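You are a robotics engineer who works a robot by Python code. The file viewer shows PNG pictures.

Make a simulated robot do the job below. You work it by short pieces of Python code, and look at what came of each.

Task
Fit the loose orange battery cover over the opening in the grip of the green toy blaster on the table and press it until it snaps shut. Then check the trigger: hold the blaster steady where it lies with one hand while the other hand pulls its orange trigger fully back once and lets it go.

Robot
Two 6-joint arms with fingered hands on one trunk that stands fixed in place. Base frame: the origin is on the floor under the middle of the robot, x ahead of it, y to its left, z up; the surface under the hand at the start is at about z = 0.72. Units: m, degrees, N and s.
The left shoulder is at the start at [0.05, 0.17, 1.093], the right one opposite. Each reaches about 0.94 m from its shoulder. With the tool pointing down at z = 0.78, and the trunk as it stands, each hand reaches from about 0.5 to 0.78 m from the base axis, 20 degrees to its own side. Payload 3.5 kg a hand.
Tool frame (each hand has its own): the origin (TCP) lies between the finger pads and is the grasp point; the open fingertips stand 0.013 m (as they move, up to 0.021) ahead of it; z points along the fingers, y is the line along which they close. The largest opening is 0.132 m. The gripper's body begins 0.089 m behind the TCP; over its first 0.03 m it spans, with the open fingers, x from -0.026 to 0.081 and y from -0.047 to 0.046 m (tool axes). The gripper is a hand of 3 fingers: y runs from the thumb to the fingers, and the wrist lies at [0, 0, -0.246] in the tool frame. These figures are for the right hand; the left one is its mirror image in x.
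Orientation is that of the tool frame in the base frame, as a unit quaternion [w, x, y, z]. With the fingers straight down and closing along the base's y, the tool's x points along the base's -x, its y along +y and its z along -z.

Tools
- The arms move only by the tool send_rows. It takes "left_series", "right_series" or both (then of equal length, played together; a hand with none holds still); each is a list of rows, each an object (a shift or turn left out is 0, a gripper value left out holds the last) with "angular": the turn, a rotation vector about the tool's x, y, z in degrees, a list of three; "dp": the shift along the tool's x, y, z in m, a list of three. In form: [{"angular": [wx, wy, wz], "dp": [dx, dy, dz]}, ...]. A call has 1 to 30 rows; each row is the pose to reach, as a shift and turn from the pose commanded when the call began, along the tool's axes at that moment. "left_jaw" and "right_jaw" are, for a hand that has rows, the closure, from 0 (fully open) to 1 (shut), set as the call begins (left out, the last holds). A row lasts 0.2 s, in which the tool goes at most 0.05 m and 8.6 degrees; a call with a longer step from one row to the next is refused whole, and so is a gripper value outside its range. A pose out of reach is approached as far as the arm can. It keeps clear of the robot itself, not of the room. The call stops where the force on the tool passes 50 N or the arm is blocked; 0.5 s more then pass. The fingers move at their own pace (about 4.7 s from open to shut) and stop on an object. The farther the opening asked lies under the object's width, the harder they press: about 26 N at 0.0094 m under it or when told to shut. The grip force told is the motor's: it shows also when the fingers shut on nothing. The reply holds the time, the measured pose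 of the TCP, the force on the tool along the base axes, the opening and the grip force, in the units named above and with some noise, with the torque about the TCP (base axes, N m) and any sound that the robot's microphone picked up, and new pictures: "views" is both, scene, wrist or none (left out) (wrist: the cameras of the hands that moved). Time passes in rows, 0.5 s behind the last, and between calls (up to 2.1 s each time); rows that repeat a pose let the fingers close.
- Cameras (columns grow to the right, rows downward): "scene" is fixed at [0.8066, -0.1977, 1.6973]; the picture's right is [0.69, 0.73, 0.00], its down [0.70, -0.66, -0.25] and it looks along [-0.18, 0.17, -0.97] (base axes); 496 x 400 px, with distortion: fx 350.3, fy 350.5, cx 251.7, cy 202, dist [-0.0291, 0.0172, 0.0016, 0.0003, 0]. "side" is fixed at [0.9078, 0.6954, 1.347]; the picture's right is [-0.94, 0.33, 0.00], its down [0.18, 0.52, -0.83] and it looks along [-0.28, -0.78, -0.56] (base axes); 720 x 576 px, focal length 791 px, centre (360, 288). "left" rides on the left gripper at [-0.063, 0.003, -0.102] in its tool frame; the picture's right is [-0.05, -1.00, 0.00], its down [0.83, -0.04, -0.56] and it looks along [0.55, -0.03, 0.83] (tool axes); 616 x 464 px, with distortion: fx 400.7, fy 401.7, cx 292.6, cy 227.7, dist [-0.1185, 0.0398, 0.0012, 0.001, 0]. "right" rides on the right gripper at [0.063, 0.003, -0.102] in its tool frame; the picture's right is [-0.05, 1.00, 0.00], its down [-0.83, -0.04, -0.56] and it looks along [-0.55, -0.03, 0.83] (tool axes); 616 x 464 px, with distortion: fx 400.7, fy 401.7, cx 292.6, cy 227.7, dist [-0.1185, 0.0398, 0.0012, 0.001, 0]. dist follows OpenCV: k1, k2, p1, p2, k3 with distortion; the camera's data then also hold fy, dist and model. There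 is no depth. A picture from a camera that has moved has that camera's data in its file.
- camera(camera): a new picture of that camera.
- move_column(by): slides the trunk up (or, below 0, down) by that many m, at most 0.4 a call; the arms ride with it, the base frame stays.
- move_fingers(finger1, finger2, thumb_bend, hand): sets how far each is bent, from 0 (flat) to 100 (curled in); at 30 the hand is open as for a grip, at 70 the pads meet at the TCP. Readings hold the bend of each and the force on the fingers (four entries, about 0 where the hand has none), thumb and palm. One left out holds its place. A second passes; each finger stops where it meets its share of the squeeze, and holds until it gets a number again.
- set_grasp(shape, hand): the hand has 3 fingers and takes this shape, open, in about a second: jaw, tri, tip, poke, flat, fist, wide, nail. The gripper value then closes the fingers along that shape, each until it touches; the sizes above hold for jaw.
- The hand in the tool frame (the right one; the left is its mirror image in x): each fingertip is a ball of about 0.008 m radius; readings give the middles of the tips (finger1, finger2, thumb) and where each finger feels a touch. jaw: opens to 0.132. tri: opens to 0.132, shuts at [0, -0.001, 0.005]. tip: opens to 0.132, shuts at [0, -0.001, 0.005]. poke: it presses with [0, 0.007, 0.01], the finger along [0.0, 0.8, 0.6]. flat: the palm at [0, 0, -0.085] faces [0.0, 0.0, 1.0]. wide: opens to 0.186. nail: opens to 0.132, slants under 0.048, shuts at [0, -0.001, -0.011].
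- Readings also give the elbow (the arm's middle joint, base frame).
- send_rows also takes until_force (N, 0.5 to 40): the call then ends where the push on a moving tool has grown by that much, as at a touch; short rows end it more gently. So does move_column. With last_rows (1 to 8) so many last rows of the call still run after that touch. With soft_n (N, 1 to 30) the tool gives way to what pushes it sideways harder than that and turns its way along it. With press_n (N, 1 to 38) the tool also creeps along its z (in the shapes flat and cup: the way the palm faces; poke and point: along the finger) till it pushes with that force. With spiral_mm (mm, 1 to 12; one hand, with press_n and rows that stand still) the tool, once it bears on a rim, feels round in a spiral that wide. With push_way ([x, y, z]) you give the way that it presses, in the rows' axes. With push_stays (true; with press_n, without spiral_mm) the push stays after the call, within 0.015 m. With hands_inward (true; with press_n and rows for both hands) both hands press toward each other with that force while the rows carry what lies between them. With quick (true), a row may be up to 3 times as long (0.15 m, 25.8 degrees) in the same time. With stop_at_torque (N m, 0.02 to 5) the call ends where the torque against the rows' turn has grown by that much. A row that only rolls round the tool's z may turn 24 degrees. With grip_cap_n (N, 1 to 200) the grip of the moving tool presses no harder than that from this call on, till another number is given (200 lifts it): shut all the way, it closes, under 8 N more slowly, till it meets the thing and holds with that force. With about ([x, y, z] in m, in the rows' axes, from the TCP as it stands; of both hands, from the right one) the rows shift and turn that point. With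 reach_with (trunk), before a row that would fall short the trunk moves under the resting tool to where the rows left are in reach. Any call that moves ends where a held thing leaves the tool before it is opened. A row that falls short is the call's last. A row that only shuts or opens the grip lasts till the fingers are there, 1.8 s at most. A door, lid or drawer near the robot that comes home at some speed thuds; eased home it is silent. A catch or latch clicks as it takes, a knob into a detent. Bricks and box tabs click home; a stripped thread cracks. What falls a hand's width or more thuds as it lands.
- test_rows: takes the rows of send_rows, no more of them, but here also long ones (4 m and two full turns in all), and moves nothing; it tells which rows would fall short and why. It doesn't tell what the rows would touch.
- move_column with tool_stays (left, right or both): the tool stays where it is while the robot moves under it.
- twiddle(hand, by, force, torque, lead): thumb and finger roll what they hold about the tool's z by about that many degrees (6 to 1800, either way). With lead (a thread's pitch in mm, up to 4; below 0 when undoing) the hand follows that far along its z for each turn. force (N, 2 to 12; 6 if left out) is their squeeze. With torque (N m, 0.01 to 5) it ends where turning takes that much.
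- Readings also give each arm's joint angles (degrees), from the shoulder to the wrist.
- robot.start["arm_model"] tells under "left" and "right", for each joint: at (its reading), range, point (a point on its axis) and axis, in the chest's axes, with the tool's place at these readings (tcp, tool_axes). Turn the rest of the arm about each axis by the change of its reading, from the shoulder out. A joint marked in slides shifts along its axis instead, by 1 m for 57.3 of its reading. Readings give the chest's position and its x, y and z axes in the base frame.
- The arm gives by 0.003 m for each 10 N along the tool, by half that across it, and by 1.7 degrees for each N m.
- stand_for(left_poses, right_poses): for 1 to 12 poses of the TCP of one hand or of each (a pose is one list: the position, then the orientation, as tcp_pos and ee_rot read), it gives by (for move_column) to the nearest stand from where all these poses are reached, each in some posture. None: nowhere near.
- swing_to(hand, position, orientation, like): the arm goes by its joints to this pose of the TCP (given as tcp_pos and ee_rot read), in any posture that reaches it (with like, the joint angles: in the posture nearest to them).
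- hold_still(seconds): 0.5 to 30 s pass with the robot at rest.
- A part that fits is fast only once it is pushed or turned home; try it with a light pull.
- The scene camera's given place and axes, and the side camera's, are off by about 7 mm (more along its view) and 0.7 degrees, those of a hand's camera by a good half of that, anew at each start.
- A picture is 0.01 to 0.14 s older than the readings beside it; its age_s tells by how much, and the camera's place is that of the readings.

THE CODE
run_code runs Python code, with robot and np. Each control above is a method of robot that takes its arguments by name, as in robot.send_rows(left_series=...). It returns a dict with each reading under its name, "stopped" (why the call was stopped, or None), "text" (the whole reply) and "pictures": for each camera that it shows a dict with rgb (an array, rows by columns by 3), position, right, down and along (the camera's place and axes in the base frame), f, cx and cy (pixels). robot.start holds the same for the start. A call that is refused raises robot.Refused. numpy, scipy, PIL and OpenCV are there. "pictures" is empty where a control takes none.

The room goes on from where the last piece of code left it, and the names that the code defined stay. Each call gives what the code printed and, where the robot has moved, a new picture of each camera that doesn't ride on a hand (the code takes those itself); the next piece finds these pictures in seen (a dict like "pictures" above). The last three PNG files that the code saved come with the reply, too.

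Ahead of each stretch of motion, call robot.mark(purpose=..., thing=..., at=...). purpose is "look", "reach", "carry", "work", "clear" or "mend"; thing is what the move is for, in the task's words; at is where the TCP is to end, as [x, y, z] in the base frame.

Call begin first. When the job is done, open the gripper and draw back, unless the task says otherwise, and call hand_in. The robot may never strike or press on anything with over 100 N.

Request:
begin()

```text
The code runs in /workdir/runs/start0.
t: 0.0
left_tcp_pos: [0.5813, 0.331, 1.0066]
left_ee_rot: [0.0, 0.0, 1.0, 0.0]
left_wrist_force: [0.9, -0.4, 0.1]
left_torque: [0.01, 0.0, 0.01]
left_finger_gap: 0.1318
left_gripper_force: 0.1
left_shape: jaw
left_bend: [30.0, 30.0, 30.0]
left_finger forces: [0.0, 0.0, 0.0, 0.0, 0.1, 0.1]
left_fingertips: [[-0.0121, 0.0739, 0.0053], [0.0117, 0.0739, 0.0061], [0.0002, -0.075, 0.004]]
left_joint angles: [16.9, 106.2, 0.0, 9.1, 0.0, -106.1, 73.2]
left_elbow: [0.4877, 0.3038, 1.2298]
right_tcp_pos: [0.6024, -0.2898, 1.0123]
right_ee_rot: [0.0, 0.0, 1.0, 0.0]
right_wrist_force: [-0.3, 0.1, 0.1]
right_torque: [0.02, 0.0, 0.0]
right_finger_gap: 0.132
right_gripper_force: 0.1
right_shape: jaw
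right_bend: [30.0, 30.0, 30.0]
right_finger forces: [0.0, 0.0, 0.1, 0.1, 0.1, 0.0]
right_fingertips: [[0.0123, 0.0741, 0.0051], [-0.0129, 0.0733, 0.0048], [-0.0003, -0.0756, 0.0045]]
right_joint angles: [12.2, 106.4, 0.0, 9.7, 0.0, -106.4, -102.2]
right_elbow: [0.508, -0.2688, 1.2289]
trunk travel left (down, up): [-0.578, 0.132]
chest position: [-0.0001, -0.0003, 1.0923]
chest axes: [[1.0, 0.0, -0.0002], [0.0, 1.0, -0.0001], [0.0002, 0.0001, 1.0]]
at 0 s; pictures: scene, side
```

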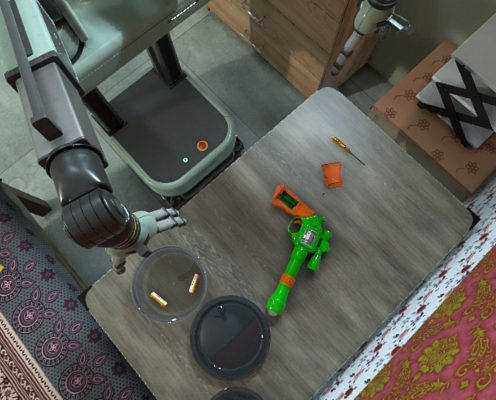

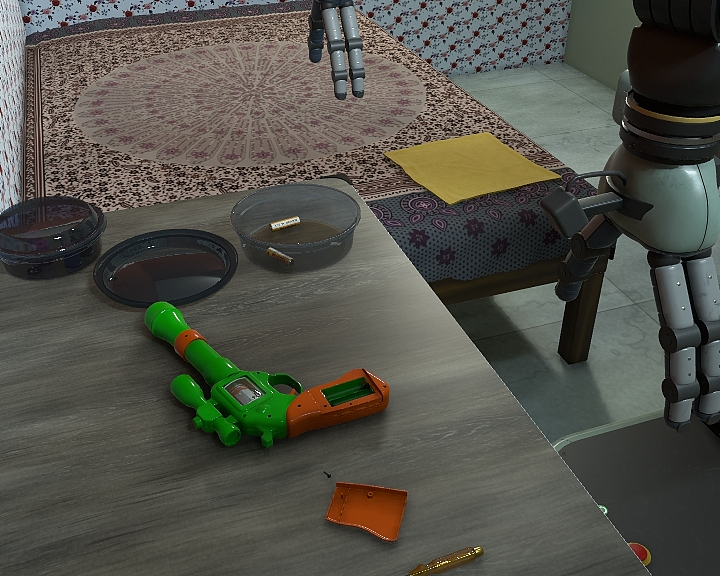

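```python
from PIL import Image
import cv2, json
print(robot.start.keys())
P=robot.start['pictures']
for k,v in P.items(): print(k,{a:b for a,b in v.items() if a!='rgb'})
def crop(rgb,box,s,name):
    im=Image.fromarray(np.asarray(rgb).astype(np.uint8)).crop(box); im=im.resize((im.width*s,im.height*s),Image.BICUBIC); im.save(name)
crop(P['side']['rgb'],(250,340,430,560),5,'a.png')
crop(P['scene']['rgb'],(250,130,380,280),7,'b.png')
print(robot.start['arm_model'])
```

```text
dict_keys(['stopped', 'text', 't', 'left_tcp_pos', 'left_ee_rot', 'left_wrist_force', 'left_torque', 'left_finger_gap', 'left_gripper_force', 'left_shape', 'left_bend', 'left_finger forces', 'left_fingertips', 'left_joint angles', 'left_elbow', 'right_tcp_pos', 'right_ee_rot', 'right_wrist_force', 'right_torque', 'right_finger_gap', 'right_gripper_force', 'right_shape', 'right_bend', 'right_finger forces', 'right_fingertips', 'right_joint angles', 'right_elbow', 'trunk travel left (down, up)', 'chest position', 'chest axes', 'pictures', 'arm_model'])
scene {'position': array([ 0.8066, -0.1977,  1.6973]), 'right': array([0.6863, 0.7273, 0.    ]), 'down': array([ 0.7047, -0.6649, -0.2474]), 'along': array([-0.18  ,  0.1698, -0.9689]), 'f': 350.3, 'cx': 251.7, 'cy': 202.0, 'fy': 350.5, 'dist': array([-0.0291,  0.0172,  0.0016,  0.0003,  0.    ]), 'model': 'radial', 'age_s': 0.13}
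right {'position': array([ 0.5416, -0.2848,  1.1132]), 'right': array([ 5.120e-02,  9.986e-01, -4.000e-04]), 'down': array([ 0.8307, -0.0424,  0.5551]), 'along': array([ 0.5543, -0.0289, -0.8319]), 'f': 400.7, 'cx': 292.6, 'cy': 227.7, 'fy': 401.7, 'dist': array([-0.1185,  0.0398,  0.0012,  0.001 ,  0.    ]), 'model': 'radial', 'age_s': 0.111}
left {'position': array([0.6434, 0.3353, 1.1091]), 'right': array([ 5.150e-02, -9.986e-01, -1.000e-04]), 'down': array([-0.8304, -0.0428,  0.5554]), 'along': array([-0.5547, -0.0285, -0.8316]), 'f': 400.7, 'cx': 292.6, 'cy': 227.7, 'fy': 401.7, 'dist': array([-0.1185,  0.0398,  0.0012,  0.001 ,  0.    ]), 'model': 'radial', 'age_s': 0.116}
side {'position': array([0.9078, 0.6954, 1.347 ]), 'right': array([-0.9436,  0.3312,  0.    ]), 'down': array([ 0.1842,  0.5248, -0.8311]), 'along': array([-0.2752, -0.7842, -0.5562]), 'f': 791.3, 'cx': 360.0, 'cy': 288.0, 'age_s': 0.11}
{'left': {'at': [16.86, 106.16, 0.01, 9.09, -0.03, -106.13, 73.15], 'range': [[-107.0, 107.0], [38.0, 138.0], [0.0, 0.0], [0.0, 16.0], [-164.0, 164.0], [-115.0, 115.0], [-172.0, 172.0]], 'point': [[0.0498, 0.17, -0.1293], [0.0498, 0.1699, 0.0007], [0.3255, 0.2535, 0.0843], [0.4897, 0.3032, 0.134], [0.4897, 0.3032, 0.134], [0.5816, 0.3311, 0.1619], [0.5816, 0.3311, 0.0969]], 'axis': [[-0.0002, -0.0001, 1.0], [0.29, -0.957, 0.0], [0.0, 0.0, 0.0], [0.9192, 0.2785, 0.2786], [-0.9192, -0.2785, -0.2786], [0.2901, -0.957, -0.0005], [-0.0005, -0.0007, 1.0]], 'slides': [False, False, False, True, False, False, False], 'tcp': [0.5817, 0.3312, -0.0845], 'tool_axes': [[-1.0, -0.0003, -0.0005], [-0.0003, 1.0, 0.0007], [0.0005, 0.0007, -1.0]]}, 'right': {'at': [12.18, 106.36, 0.0, 9.74, 0.0, -106.36, -102.18], 'range': [[-107.0, 107.0], [38.0, 138.0], [0.0, 0.0], [0.0, 16.0],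 [-164.0, 164.0], [-115.0, 115.0], [-172.0, 172.0]], 'point': [[0.0498, -0.17, -0.1293], [0.0498, -0.1701, 0.0007], [0.3311, -0.2308, 0.0852], [0.5093, -0.2693, 0.1388], [0.5093, -0.2693, 0.1388], [0.6031, -0.2895, 0.167], [0.6031, -0.2895, 0.102]], 'axis': [[0.0002, 0.0001, -1.0], [-0.211, -0.9775, -0.0001], [0.0, 0.0, 0.0], [0.9379, -0.2025, 0.2818], [0.9379, -0.2025, 0.2818], [-0.211, -0.9775, 0.0], [0.0002, 0.0, -1.0]], 'slides': [False, False, False, True, False, False, False], 'tcp': [0.6031, -0.2895, -0.0794], 'tool_axes': [[-1.0, 0.0, -0.0002], [0.0, 1.0, 0.0], [0.0002, 0.0, -1.0]]}}
at 0 s; pictures: a.png, b.png
```

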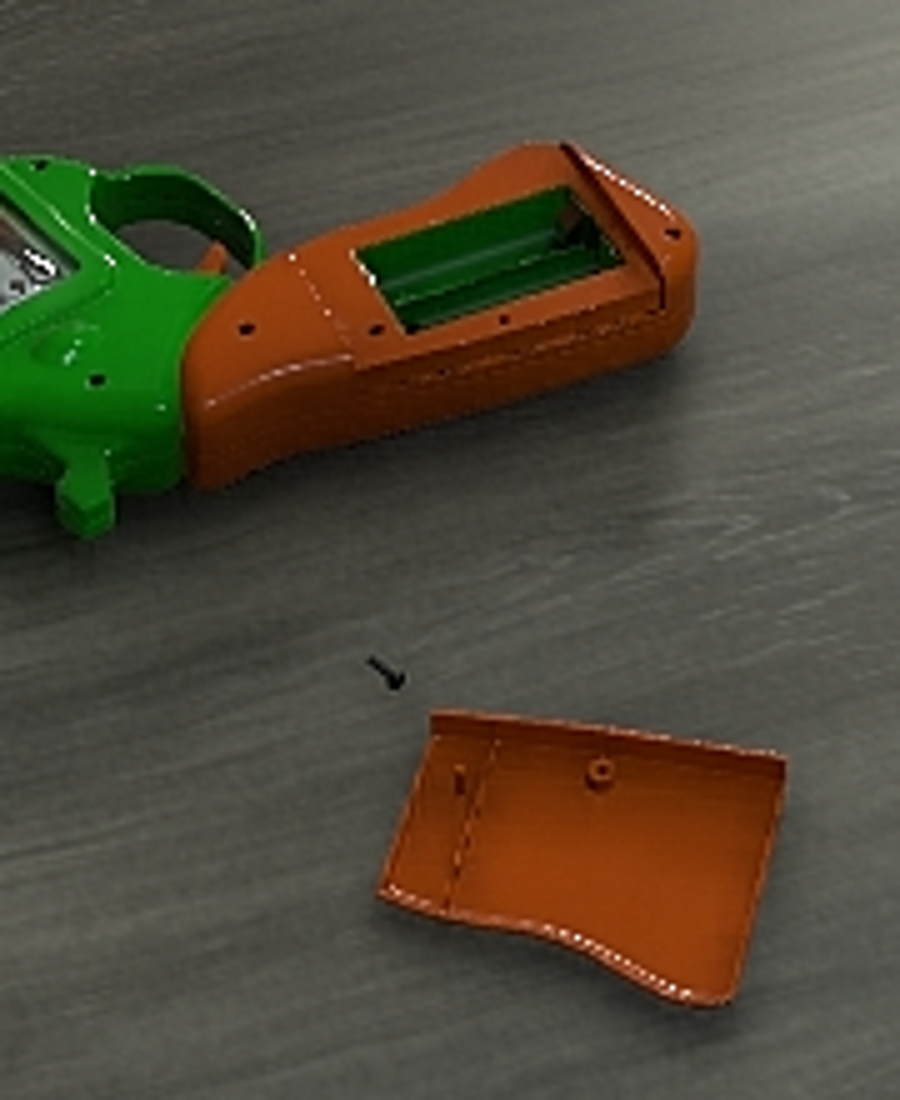

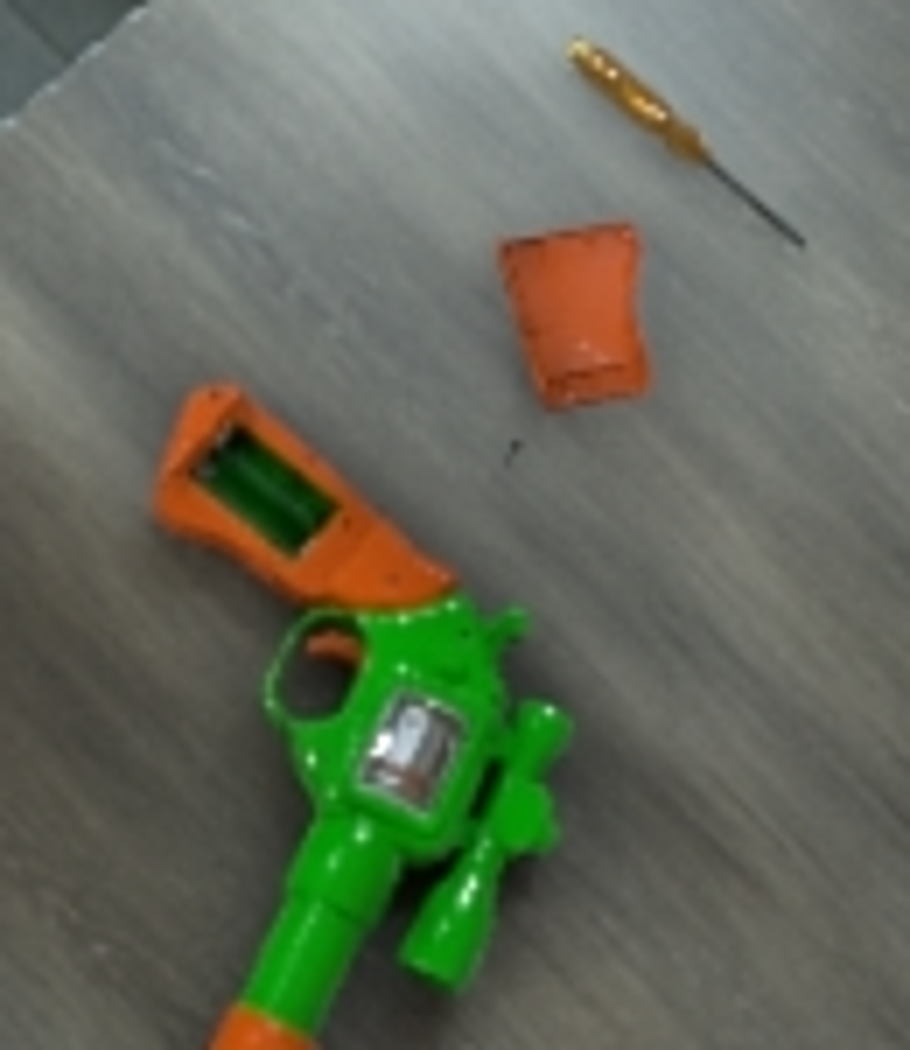

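```python
def avgpic(cam,n=6):
    acc=None
    for i in range(n):
        r=robot.camera(camera=cam); p=r['pictures'][cam]
        acc=p['rgb'].astype(float) if acc is None else acc+p['rgb']
    p=dict(p); p['rgb']=(acc/n).round().astype(np.uint8); 
    return p,r
S0,r=avgpic('side'); C0,r=avgpic('scene')
print(r['t'])
Image.fromarray(np.hstack([P['left']['rgb'],P['right']['rgb']])).save('c.png')
crop(S0['rgb'],(310,465,420,555),9,'a.png')
crop(S0['rgb'],(260,355,400,450),8,'b.png')
```

```text
Traceback (most recent call last):
  File "code2", line 10, in <module>
    print(r['t'])
          ~^^^^^
KeyError: 't'
at 0 s; pictures: none, as the robot has not moved
```

```python
print(r.keys(), r['text'])
Image.fromarray(np.hstack([P['left']['rgb'],P['right']['rgb']])).save('c.png')
crop(S0['rgb'],(310,465,420,555),9,'a.png')
crop(S0['rgb'],(260,355,400,450),8,'b.png')
```

```text
dict_keys(['stopped', 'text', 'taken', 'pictures']) taken
at 0 s; pictures: c.png, a.png, b.png
```

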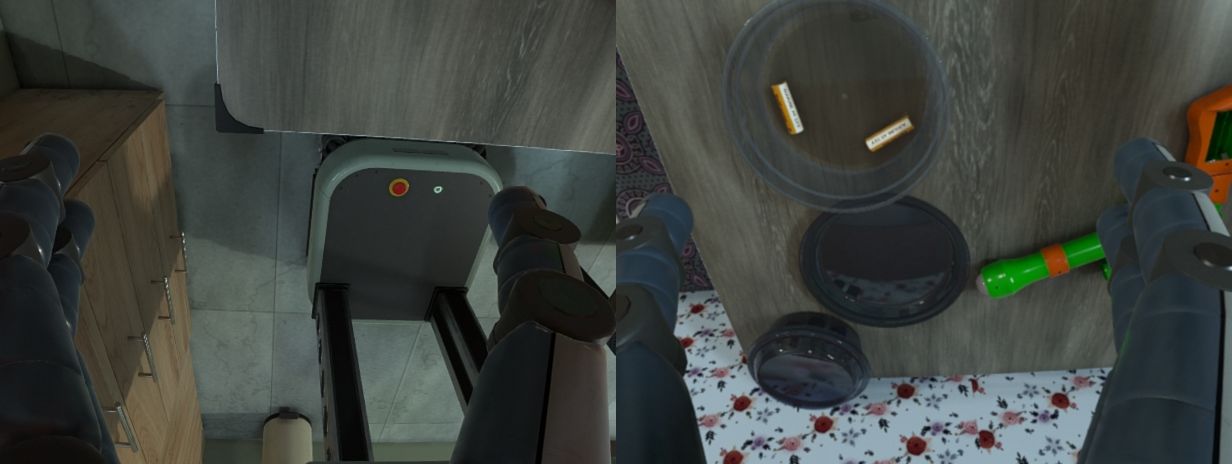

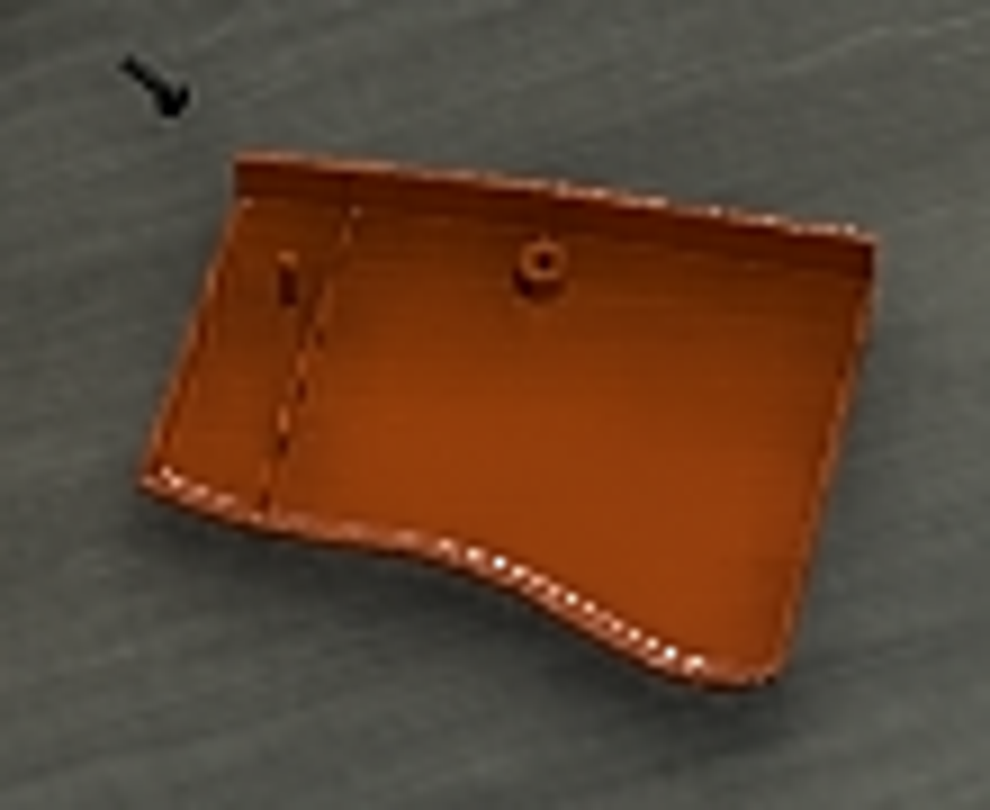

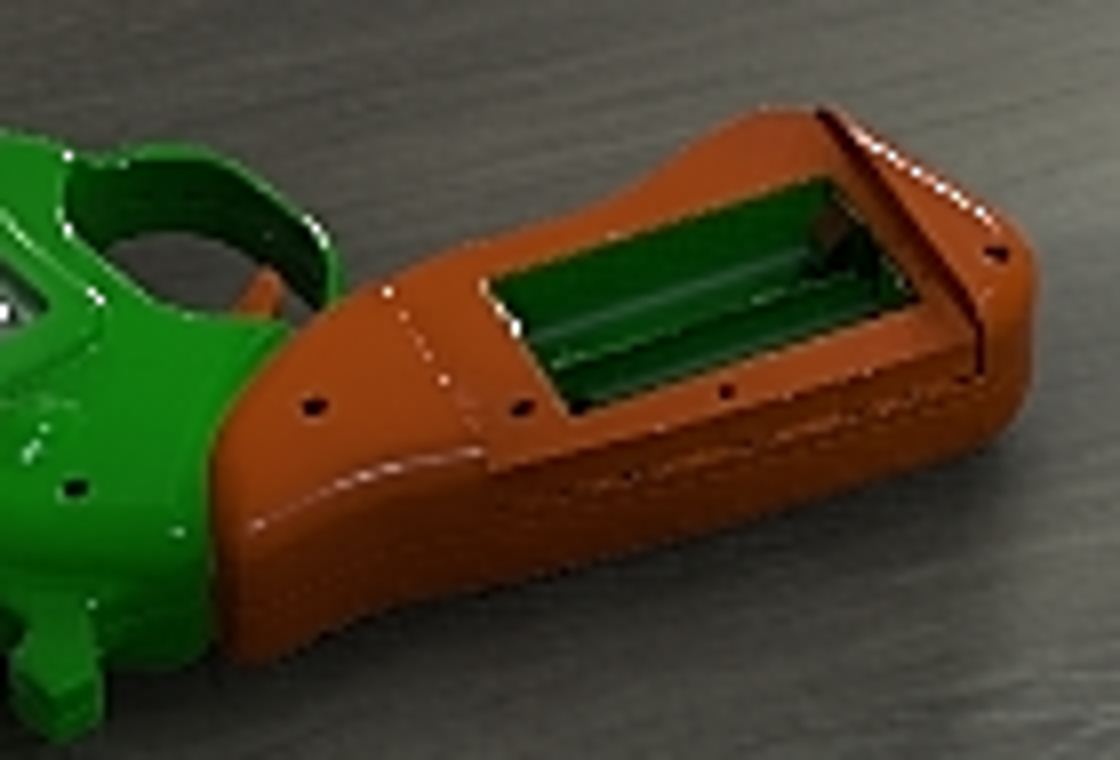

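```python
from scipy.spatial.transform import Rotation as Rot, Slerp
np.set_printoptions(precision=4,suppress=True,linewidth=150)
def KD(p):
    K=np.array([[p['f'],0,p['cx']],[0,p.get('fy',p['f']),p['cy']],[0,0,1.]]); D=np.array(p.get('dist',np.zeros(5)),float); return K,D
def RM(p):
    M=np.array([p['right'],p['down'],p['along']],float).T
    u,s,vt=np.linalg.svd(M); return u@vt
def ray(p,uv):
    K,D=KD(p); n=cv2.undistortPointsIter(np.array([[uv]],float),K,D,None,None,(3,50,1e-9))[0,0]
    d=RM(p)@np.array([n[0],n[1],1]); return np.array(p['position'],float),d/np.linalg.norm(d)
def onz(p,uv,z):
    o,d=ray(p,uv); return o+d*(z-o[2])/d[2]
def proj(p,X):
    K,D=KD(p); X=np.atleast_2d(X).astype(float); c=(X-p['position'])@RM(p)
    return cv2.projectPoints(c,np.zeros(3),np.zeros(3),K,D)[0][:,0]
def tri(obs):
    A=np.zeros((3,3));b=np.zeros(3);rs=[ray(p,uv) for p,uv in obs]
    for o,d in rs:
        M=np.eye(3)-np.outer(d,d);A+=M;b+=M@o
    X=np.linalg.solve(A,b); return X,[round(float(np.linalg.norm(np.cross(X-o,d))),4) for o,d in rs]
def unc(box,s,x,y): return (box[0]+(x+.5)/s-.5,box[1]+(y+.5)/s-.5)
sa=lambda x,y:unc((310,465),9,x,y); sb=lambda x,y:unc((260,355),8,x,y); cb=lambda x,y:unc((250,130),7,x,y)
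pts={'screw':(sa(175,105),cb(516,446)),'covA':(sa(236,158),cb(548,410)),'covB':(sa(878,238),cb(498,242)),'covC':(sa(775,675),cb(636,224)),'covD':(sa(140,485),cb(650,393)),
'bay1':(sb(485,283),cb(297,557)),'bay2':(sb(828,175),cb(188,472)),'bay3':(sb(920,298),cb(238,420)),'bay4':(sb(570,415),cb(342,505)),'hole1':(sb(314,406),cb(393,578)),'hole2':(sb(522,407),cb(347,522)),'hole3':(sb(996,252),cb(214,394)),'hole4':(sb(75,488),cb(465,633)),'trigtip':(sb(268,268),cb(308,645))}
for k,(a,b) in pts.items(): print(k,*tri([(S0,a),(C0,b)]))
crop(C0['rgb'],(262,150,352,260),10,'a.png')
crop(S0['rgb'],(130,290,410,460),4,'b.png')
```

```text
screw [0.7482 0.1409 0.7253] [0.0007, 0.0007]
covA [0.7467 0.1586 0.7341] [0.0011, 0.0011]
covB [0.6828 0.1955 0.7363] [0.0005, 0.0005]
covC [0.7156 0.2449 0.7336] [0.0016, 0.0016]
covD [0.7701 0.1961 0.7301] [0.0014, 0.0014]
bay1 [0.7232 0.0355 0.7501] [0.0009, 0.0009]
bay2 [0.6688 0.0285 0.7494] [0.0012, 0.0012]
bay3 [0.6663 0.0584 0.7496] [0.0004, 0.0004]
bay4 [0.72   0.0641 0.7485] [0.0006, 0.0006]
hole1 [0.7549 0.0563 0.7538] [0.0002, 0.0002]
hole2 [0.7261 0.0606 0.7487] [0.0004, 0.0004]
hole3 [0.6536 0.0576 0.7541] [0.0013, 0.0013]
hole4 [0.7898 0.0611 0.7536] [0.0003, 0.0003]
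trigtip [0.7504 0.0151 0.7438] [0.0004, 0.0004]
at 0 s; pictures: a.png, b.png
```

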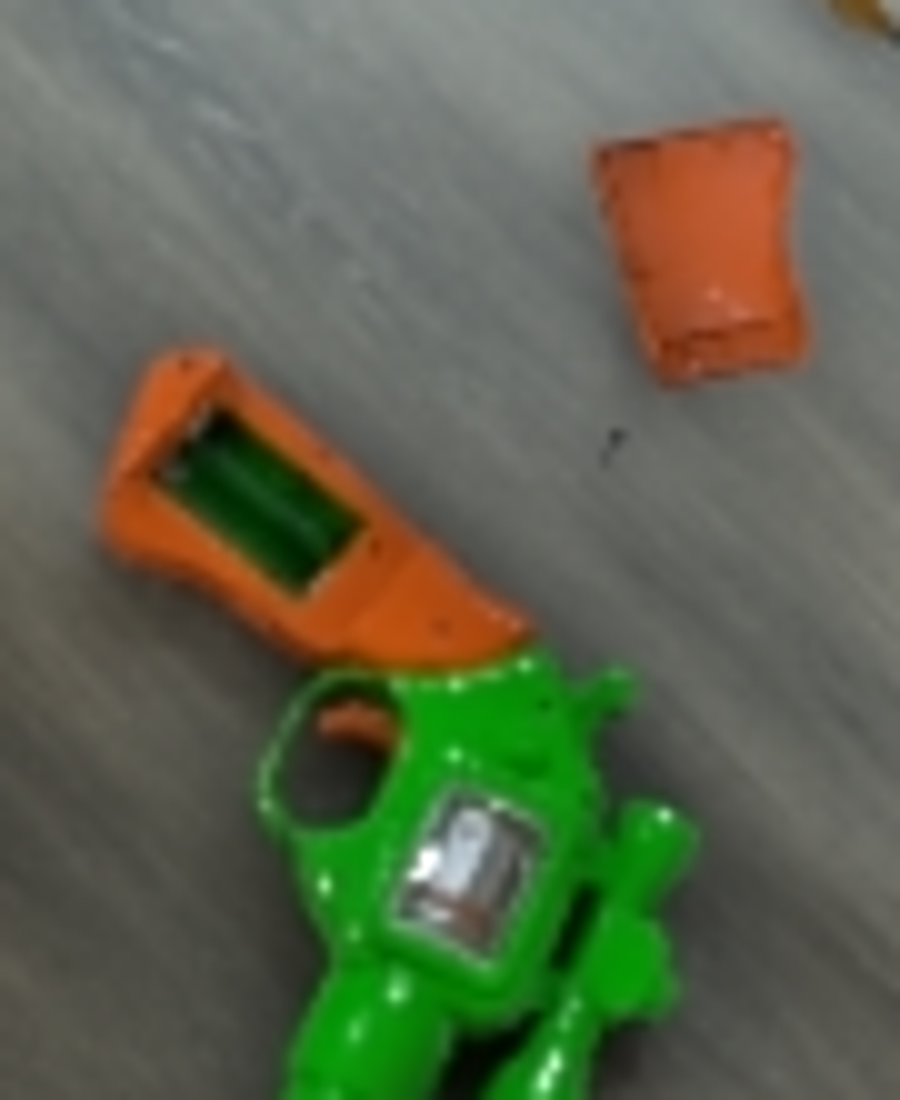

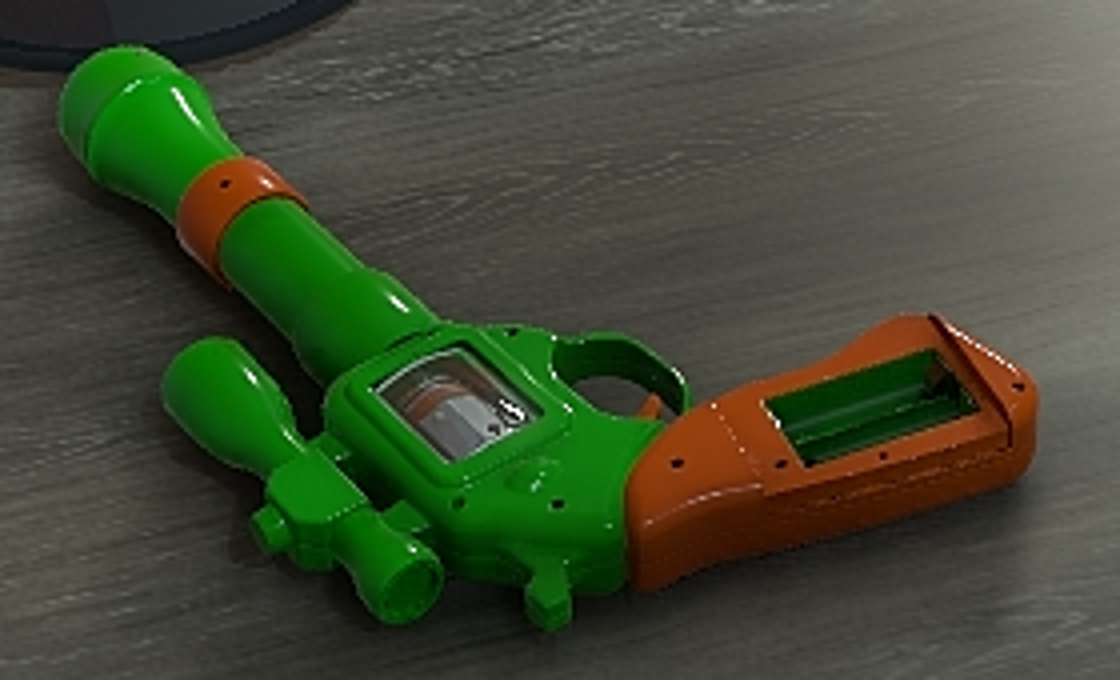

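```python
def rect(p,x0,x1,y0,y1,z,res=0.00015,grid=0.01):
    # picture: columns = +x, rows = -y (true top view)
    xs=np.arange(x0,x1,res); ys=np.arange(y1,y0,-res)
    X,Y=np.meshgrid(xs,ys); pts=np.stack([X.ravel(),Y.ravel(),np.full(X.size,z)],1)
    c=(pts-p['position'])@RM(p); n=c[:,:2]/c[:,2:]
    K,D=KD(p); r2=(n**2).sum(1); k=1+D[0]*r2+D[1]*r2**2
    x=n[:,0]*k+2*D[2]*n[:,0]*n[:,1]+D[3]*(r2+2*n[:,0]**2); y=n[:,1]*k+D[2]*(r2+2*n[:,1]**2)+2*D[3]*n[:,0]*n[:,1]
    u=(K[0,0]*x+K[0,2]).reshape(X.shape).astype(np.float32); v=(K[1,1]*y+K[1,2]).reshape(X.shape).astype(np.float32)
    im=cv2.remap(np.ascontiguousarray(p['rgb']),u,v,cv2.INTER_CUBIC)
    im=(255*(im/255.)**0.75).astype(np.uint8)
    if grid:
        ov=im.copy()
        for gx in np.arange(np.ceil(x0/grid)*grid,x1,grid):
            c_=int(round((gx-x0)/res)); cv2.line(ov,(c_,0),(c_,im.shape[0]),(255,255,255),1); cv2.putText(im,'%.2f'%gx,(c_+2,12),0,0.4,(255,255,0),1); cv2.putText(ov,'%.2f'%gx,(c_+2,12),0,0.4,(255,255,0),1)
        for gy in np.arange(np.ceil(y0/grid)*grid,y1,grid):
            r_=int(round((y1-gy)/res)); cv2.line(ov,(0,r_),(im.shape[1],r_),(255,255,255),1); cv2.putText(im,'%.2f'%gy,(2,r_-2),0,0.4,(255,255,0),1); cv2.putText(ov,'%.2f'%gy,(2,r_-2),0,0.4,(255,255,0),1)
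        im=cv2.addWeighted(im,.75,ov,.25,0)
    return im
Image.fromarray(rect(S0,0.64,0.80,-0.03,0.09,0.7495)).save('a.png')
Image.fromarray(rect(S0,0.66,0.80,0.13,0.27,0.734)).save('b.png')
Image.fromarray(rect(C0,0.4,1.1,-0.45,0.45,0.725,res=0.001,grid=0.05)).save('c.png')
```

```text
at 0 s; pictures: a.png, b.png, c.png
```

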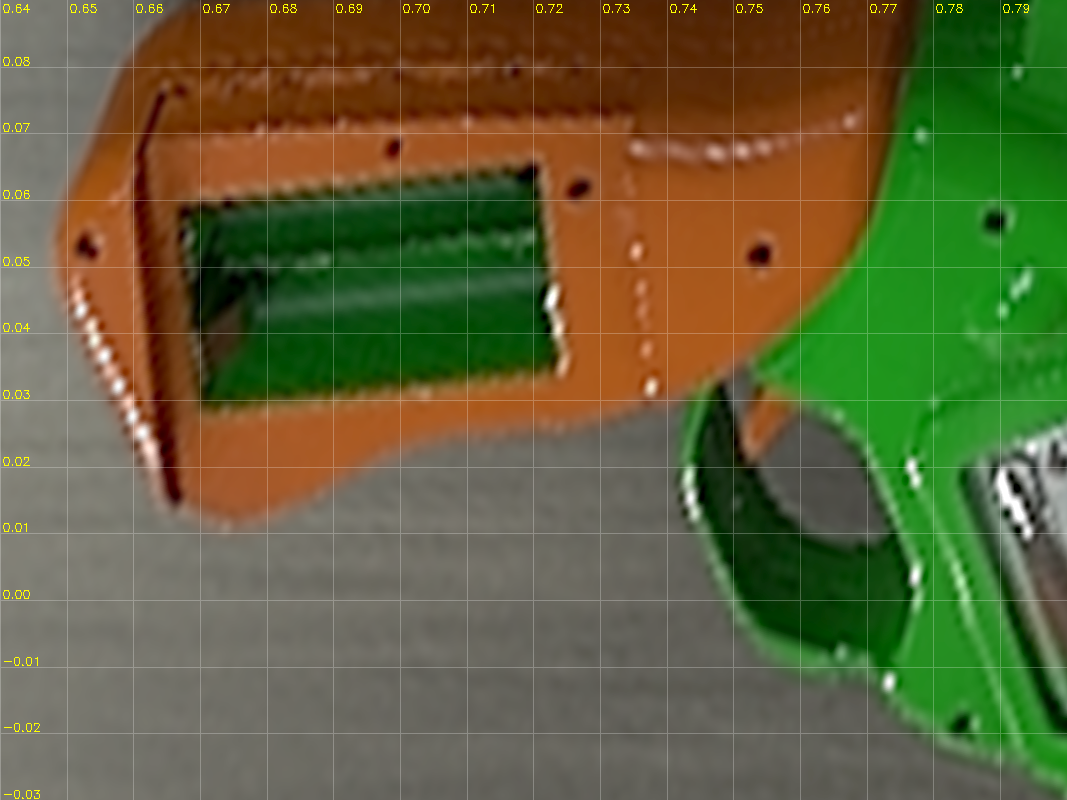

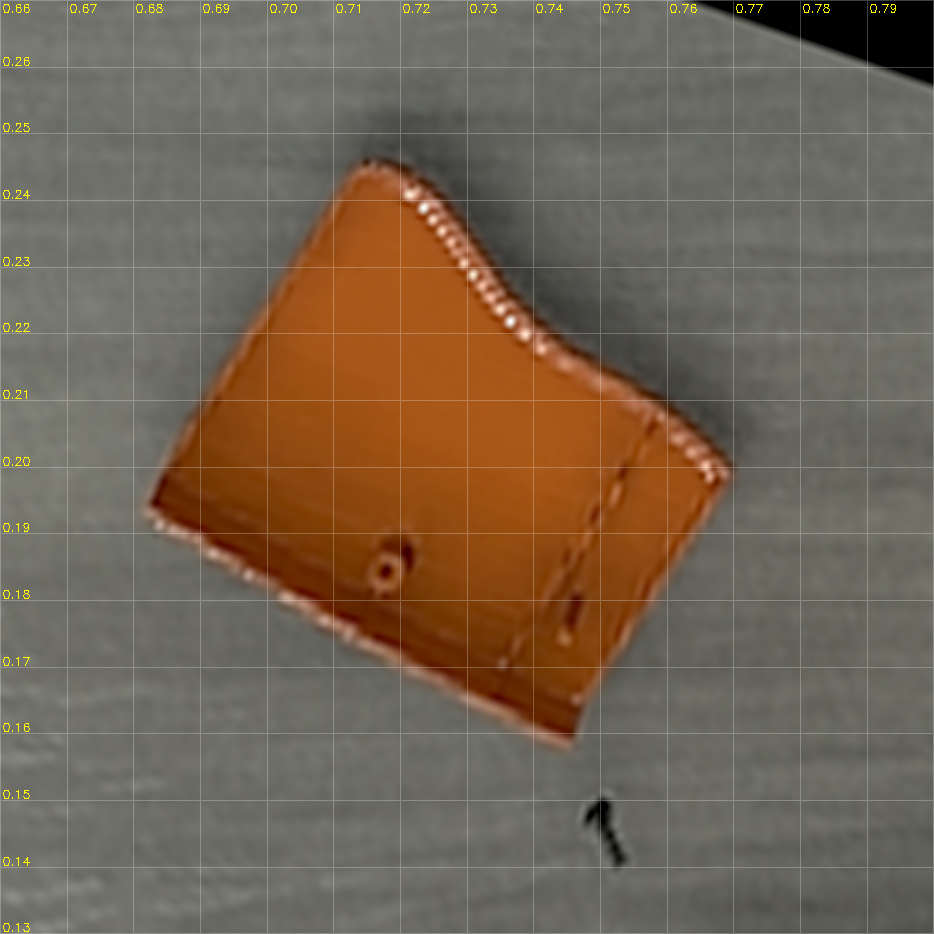

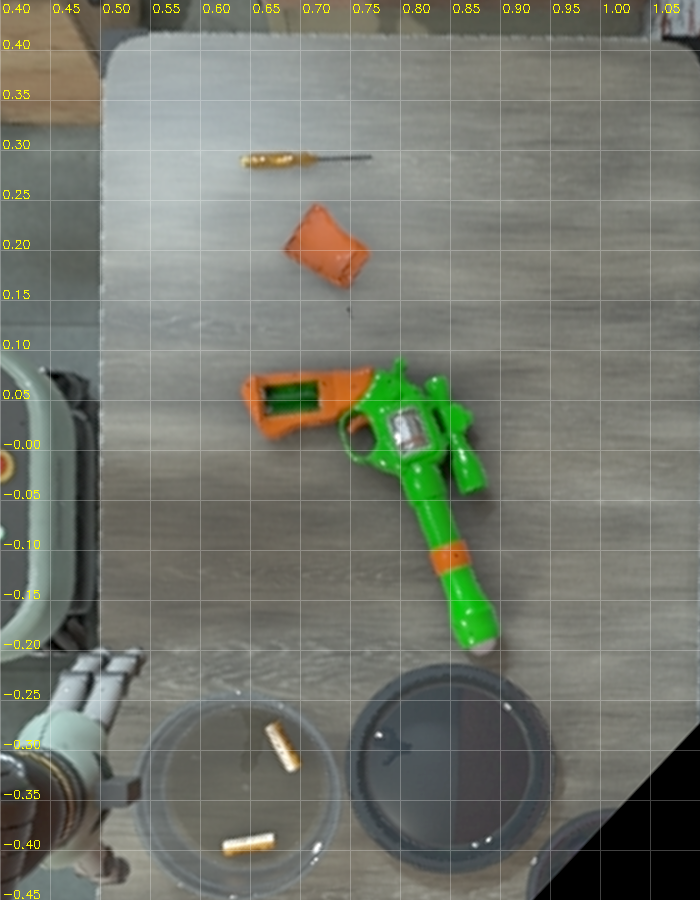

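```python
from scipy.optimize import least_squares
def q2R(q): return Rot.from_quat([q[1],q[2],q[3],q[0]]).as_matrix()
def R2q(R): q=Rot.from_matrix(R).as_quat(); return [float(q[3]),float(q[0]),float(q[1]),float(q[2])]
def rv(ax,deg): ax=np.array(ax,float); return Rot.from_rotvec(ax/np.linalg.norm(ax)*np.radians(deg)).as_matrix()
def Ryz(y,z):
    z=np.array(z,float);z/=np.linalg.norm(z);y=np.array(y,float);y-=z*(y@z);y/=np.linalg.norm(y);return np.array([np.cross(y,z),y,z]).T
AM=robot.start['arm_model']
def fk(h,q,chest=np.array([0,0,1.0923])):
    m=AM[h];p=np.array(m['tcp']);R=np.array(m['tool_axes']).T
    for i in range(6,-1,-1):
        d=q[i]-m['at'][i];a=np.array(m['axis'][i])
        if not a.any(): continue
        if m['slides'][i]: p=p+a*d/57.3
        else:
            Q=rv(a,d);c=np.array(m['point'][i]);p=c+Q@(p-c);R=Q@R
    return p+chest,R
def ik(h,p,R,q0=None,chest=np.array([0,0,1.0923])):
    q0=np.array(AM[h]['at'] if q0 is None else q0,float)
    def f(q):
        a,B=fk(h,q,chest);return np.r_[(a-p)*5,Rot.from_matrix(B@R.T).as_rotvec(),1e-6*(q-q0)]
    return least_squares(f,q0).x
last=robot.start
cmd={h:(np.array(last[h+'_tcp_pos']),q2R(last[h+'_ee_rot'])) for h in('left','right')}
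def ease(n):
    t=np.arange(1,n+1)/n; return 0.5-0.5*np.cos(np.pi*t)
def path(h,p1,R1=None,n=None,via=None,start=None,rs=(0,1),lin=False):
    p0,R0=start or cmd[h]; R1=R0 if R1 is None else R1; p1=np.array(p1,float)
    C=[p0]+[np.array(v,float) for v in (via or [])]+[p1]
    w=Rot.from_matrix(R1@R0.T).as_rotvec()
    out=[]
    for s in (np.arange(1,n+1)/n if lin else ease(n)):
        Q=list(C)
        while len(Q)>1: Q=[a*(1-s)+b*s for a,b in zip(Q[:-1],Q[1:])]
        k=np.clip((s-rs[0])/(rs[1]-rs[0]),0,1)
        out.append((Q[0],Rot.from_rotvec(w*k).as_matrix()@R0))
    return out
def rows(h,ps):
    p0,R0=cmd[h]
    return [{'dp':[float(x) for x in R0.T@(p-p0)],'angular':[float(x) for x in np.degrees(Rot.from_matrix(R0.T@R).as_rotvec())]} for p,R in ps]
def meas(h,r=None):
    r=r or last; return np.array(r[h+'_tcp_pos']),q2R(r[h+'_ee_rot'])
LOG=[]
def show(r,hs):
    print('t',r.get('t'),'stopped',r['stopped'],{k:v for k,v in r.items() if not k.startswith(('left_','right_','chest a','trunk')) and k not in('text','pictures','t','stopped')})
    for h in hs:
        print(h,{k[len(h)+1:]:(np.array(v).tolist()) for k,v in r.items() if k.startswith(h+'_') and 'elbow' not in k})
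        print('  cmd',cmd[h][0])
def go(left=None,right=None,**kw):
    global last
    a={}
    if left: a['left_series']=rows('left',left)
    if right: a['right_series']=rows('right',right)
    r=robot.send_rows(**a,**kw); last=r; LOG.append(r)
    for h,ps in(('left',left),('right',right)):
        if ps: cmd[h]=meas(h,r) if (r['stopped'] or 'press_n' in kw or 'soft_n' in kw) else ps[-1]
    show(r,[h for h,ps in(('left',left),('right',right)) if ps]); return r
def test(left=None,right=None):
    a={}
    if left: a['left_series']=rows('left',left)
    if right: a['right_series']=rows('right',right)
    print(robot.test_rows(**a)['text'])
def jt(h,ps,q=None,every=4):
    q=np.array(last[h+'_joint angles']) if q is None else q
    for i,(p,R) in enumerate(ps):
        q=ik(h,p,R,q,np.array(last['chest position']))
        if i%every==0 or i==len(ps)-1: print(h,i,np.round(q,1))
    return q
A=np.array([0.746,0.158,0]);e=np.array([-0.879,0.477,0]);n=np.array([0.477,0.879,0])
pL=A+0.058*e+0.0285*n+[0,0,0.80]; RL=Ryz(np.cos(.157)*n-np.sin(.157)*e,[0,0,-1])
R0=q2R([0,0,1,0])
pl=path('left',pL,RL,14); q=jt('left',pl)
RLh=rv([1,0,0],-90)@rv([0,0,1],9)@R0
q=jt('left',path('left',[0.64,0.06,0.9],RLh,20,start=(pL,RL)),q)
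RRh=rv([1,0,0],90)@R0
q=jt('right',path('right',[0.64,0.03,0.9],RRh,20))
q=jt('right',path('right',[0.714,0.048,0.763],rv([0,1,0],-4)@R0,20,start=(np.array([0.64,0.03,0.9]),RRh)),q)
crop(S0['rgb'],(520,130,720,450),3,'a.png');crop(S0['rgb'],(290,0,390,110),8,'b.png');crop(C0['rgb'],(60,170,200,290),7,'c.png')
```

```text
left 0 [  16.7  105.8    0.     9.1    0.  -105.8   72.8]
left 4 [ 12.6  99.9   0.    9.8   0.  -99.9  66.7]
left 8 [  6.9  91.1   0.   11.9   0.  -91.1  56.2]
left 12 [  3.7  86.2   0.   13.8   0.  -86.2  49.3]
left 13 [  3.6  85.9   0.   13.9   0.  -86.   48.9]
left 0 [  3.7  86.    0.   13.9   0.5 -86.3  49. ]
left 4 [  6.2  86.7   0.   14.6  12.  -92.8  51.6]
left 8 [  10.7   85.1    0.    15.2   35.1 -101.9   60. ]
left 12 [  13.6   79.6    0.    14.4   61.7 -105.2   71.8]
left 16 [  13.5   73.9    0.    12.9   81.1 -103.4   79.3]
left 19 [  13.    72.3    0.    12.4   86.  -102.4   80.9]
right 0 [  12.2  106.2   -0.     9.7    0.6 -106.4 -102.1]
right 4 [  13.   104.    -0.     9.8   13.4 -106.6  -99.4]
right 8 [  13.5   96.4   -0.     9.7   37.9 -103.4  -96.7]
right 12 [ 10.8  84.2  -0.   10.   64.2 -97.4 -99.8]
right 16 [   6.1   74.3   -0.    11.1   83.6  -94.5 -106.2]
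right 19 [   4.5   71.9    0.    11.6   88.6  -94.2 -108.1]
right 0 [   4.4   72.1    0.    11.6   88.1  -94.  -108. ]
right 4 [   3.5   75.3    0.    11.5   76.5  -89.5 -105.5]
right 8 [ -1.3  80.8   0.   11.6  52.7 -81.7 -97.3]
right 12 [-10.   83.9   0.   12.9  24.2 -77.3 -84.1]
right 16 [-17.   83.4   0.   14.8   3.7 -78.3 -73.6]
right 19 [-18.6  83.    0.   15.4  -1.3 -79.2 -71.2]
at 0 s; pictures: a.png, b.png, c.png
```

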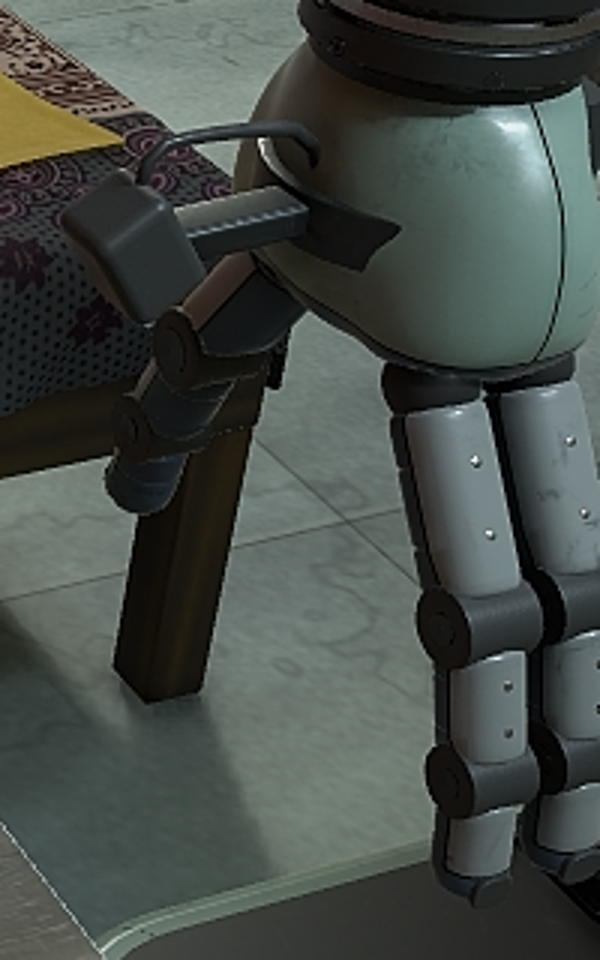

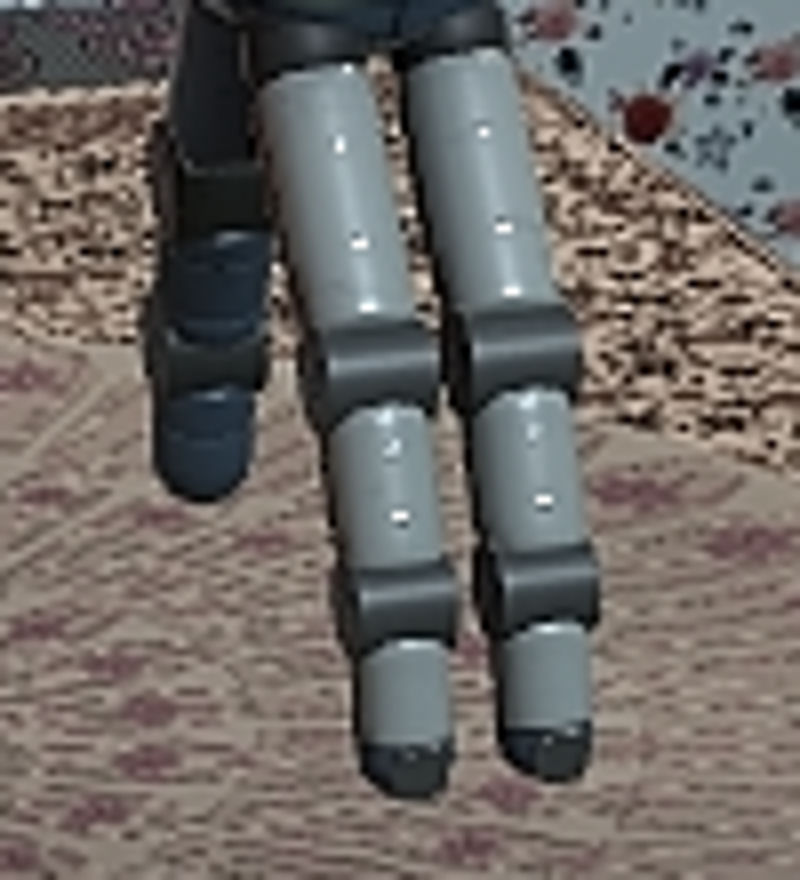

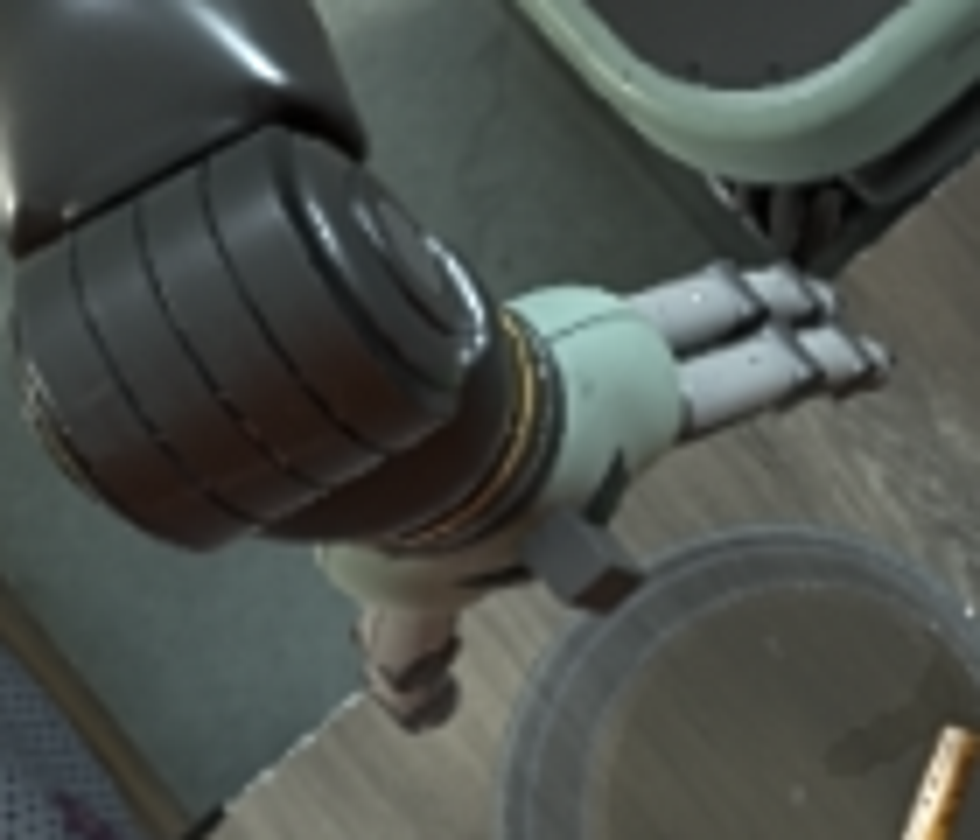

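```python
L0,_=avgpic('left',4); Rr0,_=avgpic('right',4)
VIEWS={'L0':(L0,'left',robot.start),'R0':(Rr0,'right',robot.start)}
pL=A+0.058*e+0.0285*n+[0,0,0.79]
pl=path('left',pL,RL,15,via=[pL+[-0.02,0.02,0.1]])
pR=np.array([0.665,-0.025,0.84]); pr=path('right',pR,rv([1,0,0],32)@R0,15)
test(pl,pr)
robot.mark(purpose='reach',thing='orange battery cover',at=pL.tolist())
r=go(pl,pr,left_jaw=0.38)
def snap(name,h,n=4):
    p,_=avgpic(h,n); VIEWS[name]=(p,h,last); return p
def big(p,name,s=2,g=0.8):
    im=(255*(p['rgb']/255.)**g).astype(np.uint8); Image.fromarray(cv2.resize(im,None,fx=s,fy=s,interpolation=cv2.INTER_CUBIC)).save(name)
L1=snap('L1','left');R1=snap('R1','right');big(L1,'a.png');big(R1,'b.png')
```

```text
every row is in reach
left fingertips at the last pose, as now bent (base frame): [[0.764, 0.263, 0.786], [0.745, 0.277, 0.786], [0.664, 0.152, 0.787]]
right fingertips at the last pose, as now bent (base frame): [[0.654, 0.041, 0.875], [0.678, 0.041, 0.875], [0.666, -0.086, 0.797]]
t 4.2 stopped None {"left joints allow a turn about the tool's z of": [220.0, -120.0], "right joints allow a turn about the tool's z of": [260.0, -80.0], 'chest position': [0.0002, -0.0003, 1.0923]}
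left {'tcp_pos': [0.7098, 0.2126, 0.791], 'ee_rot': [0.0, 0.322, 0.947, 0.001], 'wrist_force': [-0.1, 0.4, 0.2], 'torque': [0.0, 0.01, 0.01], 'finger_gap': 0.0792, 'gripper_force': 0.1, 'shape': 'jaw', 'bend': [45.0, 45.0, 47.0], 'finger forces': [0.0, 0.1, 0.0, 0.1, 0.1, 0.0], 'fingertips': [[-0.0116, 0.0496, 0.0053], [0.0116, 0.0498, 0.0045], [-0.0001, -0.0504, 0.0043]], 'joint angles': [3.6, 85.3, 0.0, 13.9, -0.1, -85.1, 48.7]}
  cmd [0.7086 0.2107 0.79  ]
right {'tcp_pos': [0.6654, -0.024, 0.8401], 'ee_rot': [-0.001, -0.001, 0.961, 0.276], 'wrist_force': [-0.3, 0.0, 0.8], 'torque': [-0.02, -0.03, 0.0], 'finger_gap': 0.132, 'gripper_force': 0.1, 'shape': 'jaw', 'bend': [30.0, 30.0, 30.0], 'finger forces': [0.1, 0.0, 0.0, 0.1, 0.0, 0.0], 'fingertips': [[0.0123, 0.0741, 0.0051], [-0.0129, 0.0733, 0.0048], [-0.0003, -0.0756, 0.0045]], 'joint angles': [-1.3, 86.0, 0.0, 11.3, 32.2, -86.0, -91.2]}
  cmd [ 0.665 -0.025  0.84 ]
at 4 s; pictures: scene, side, a.png, b.png
```

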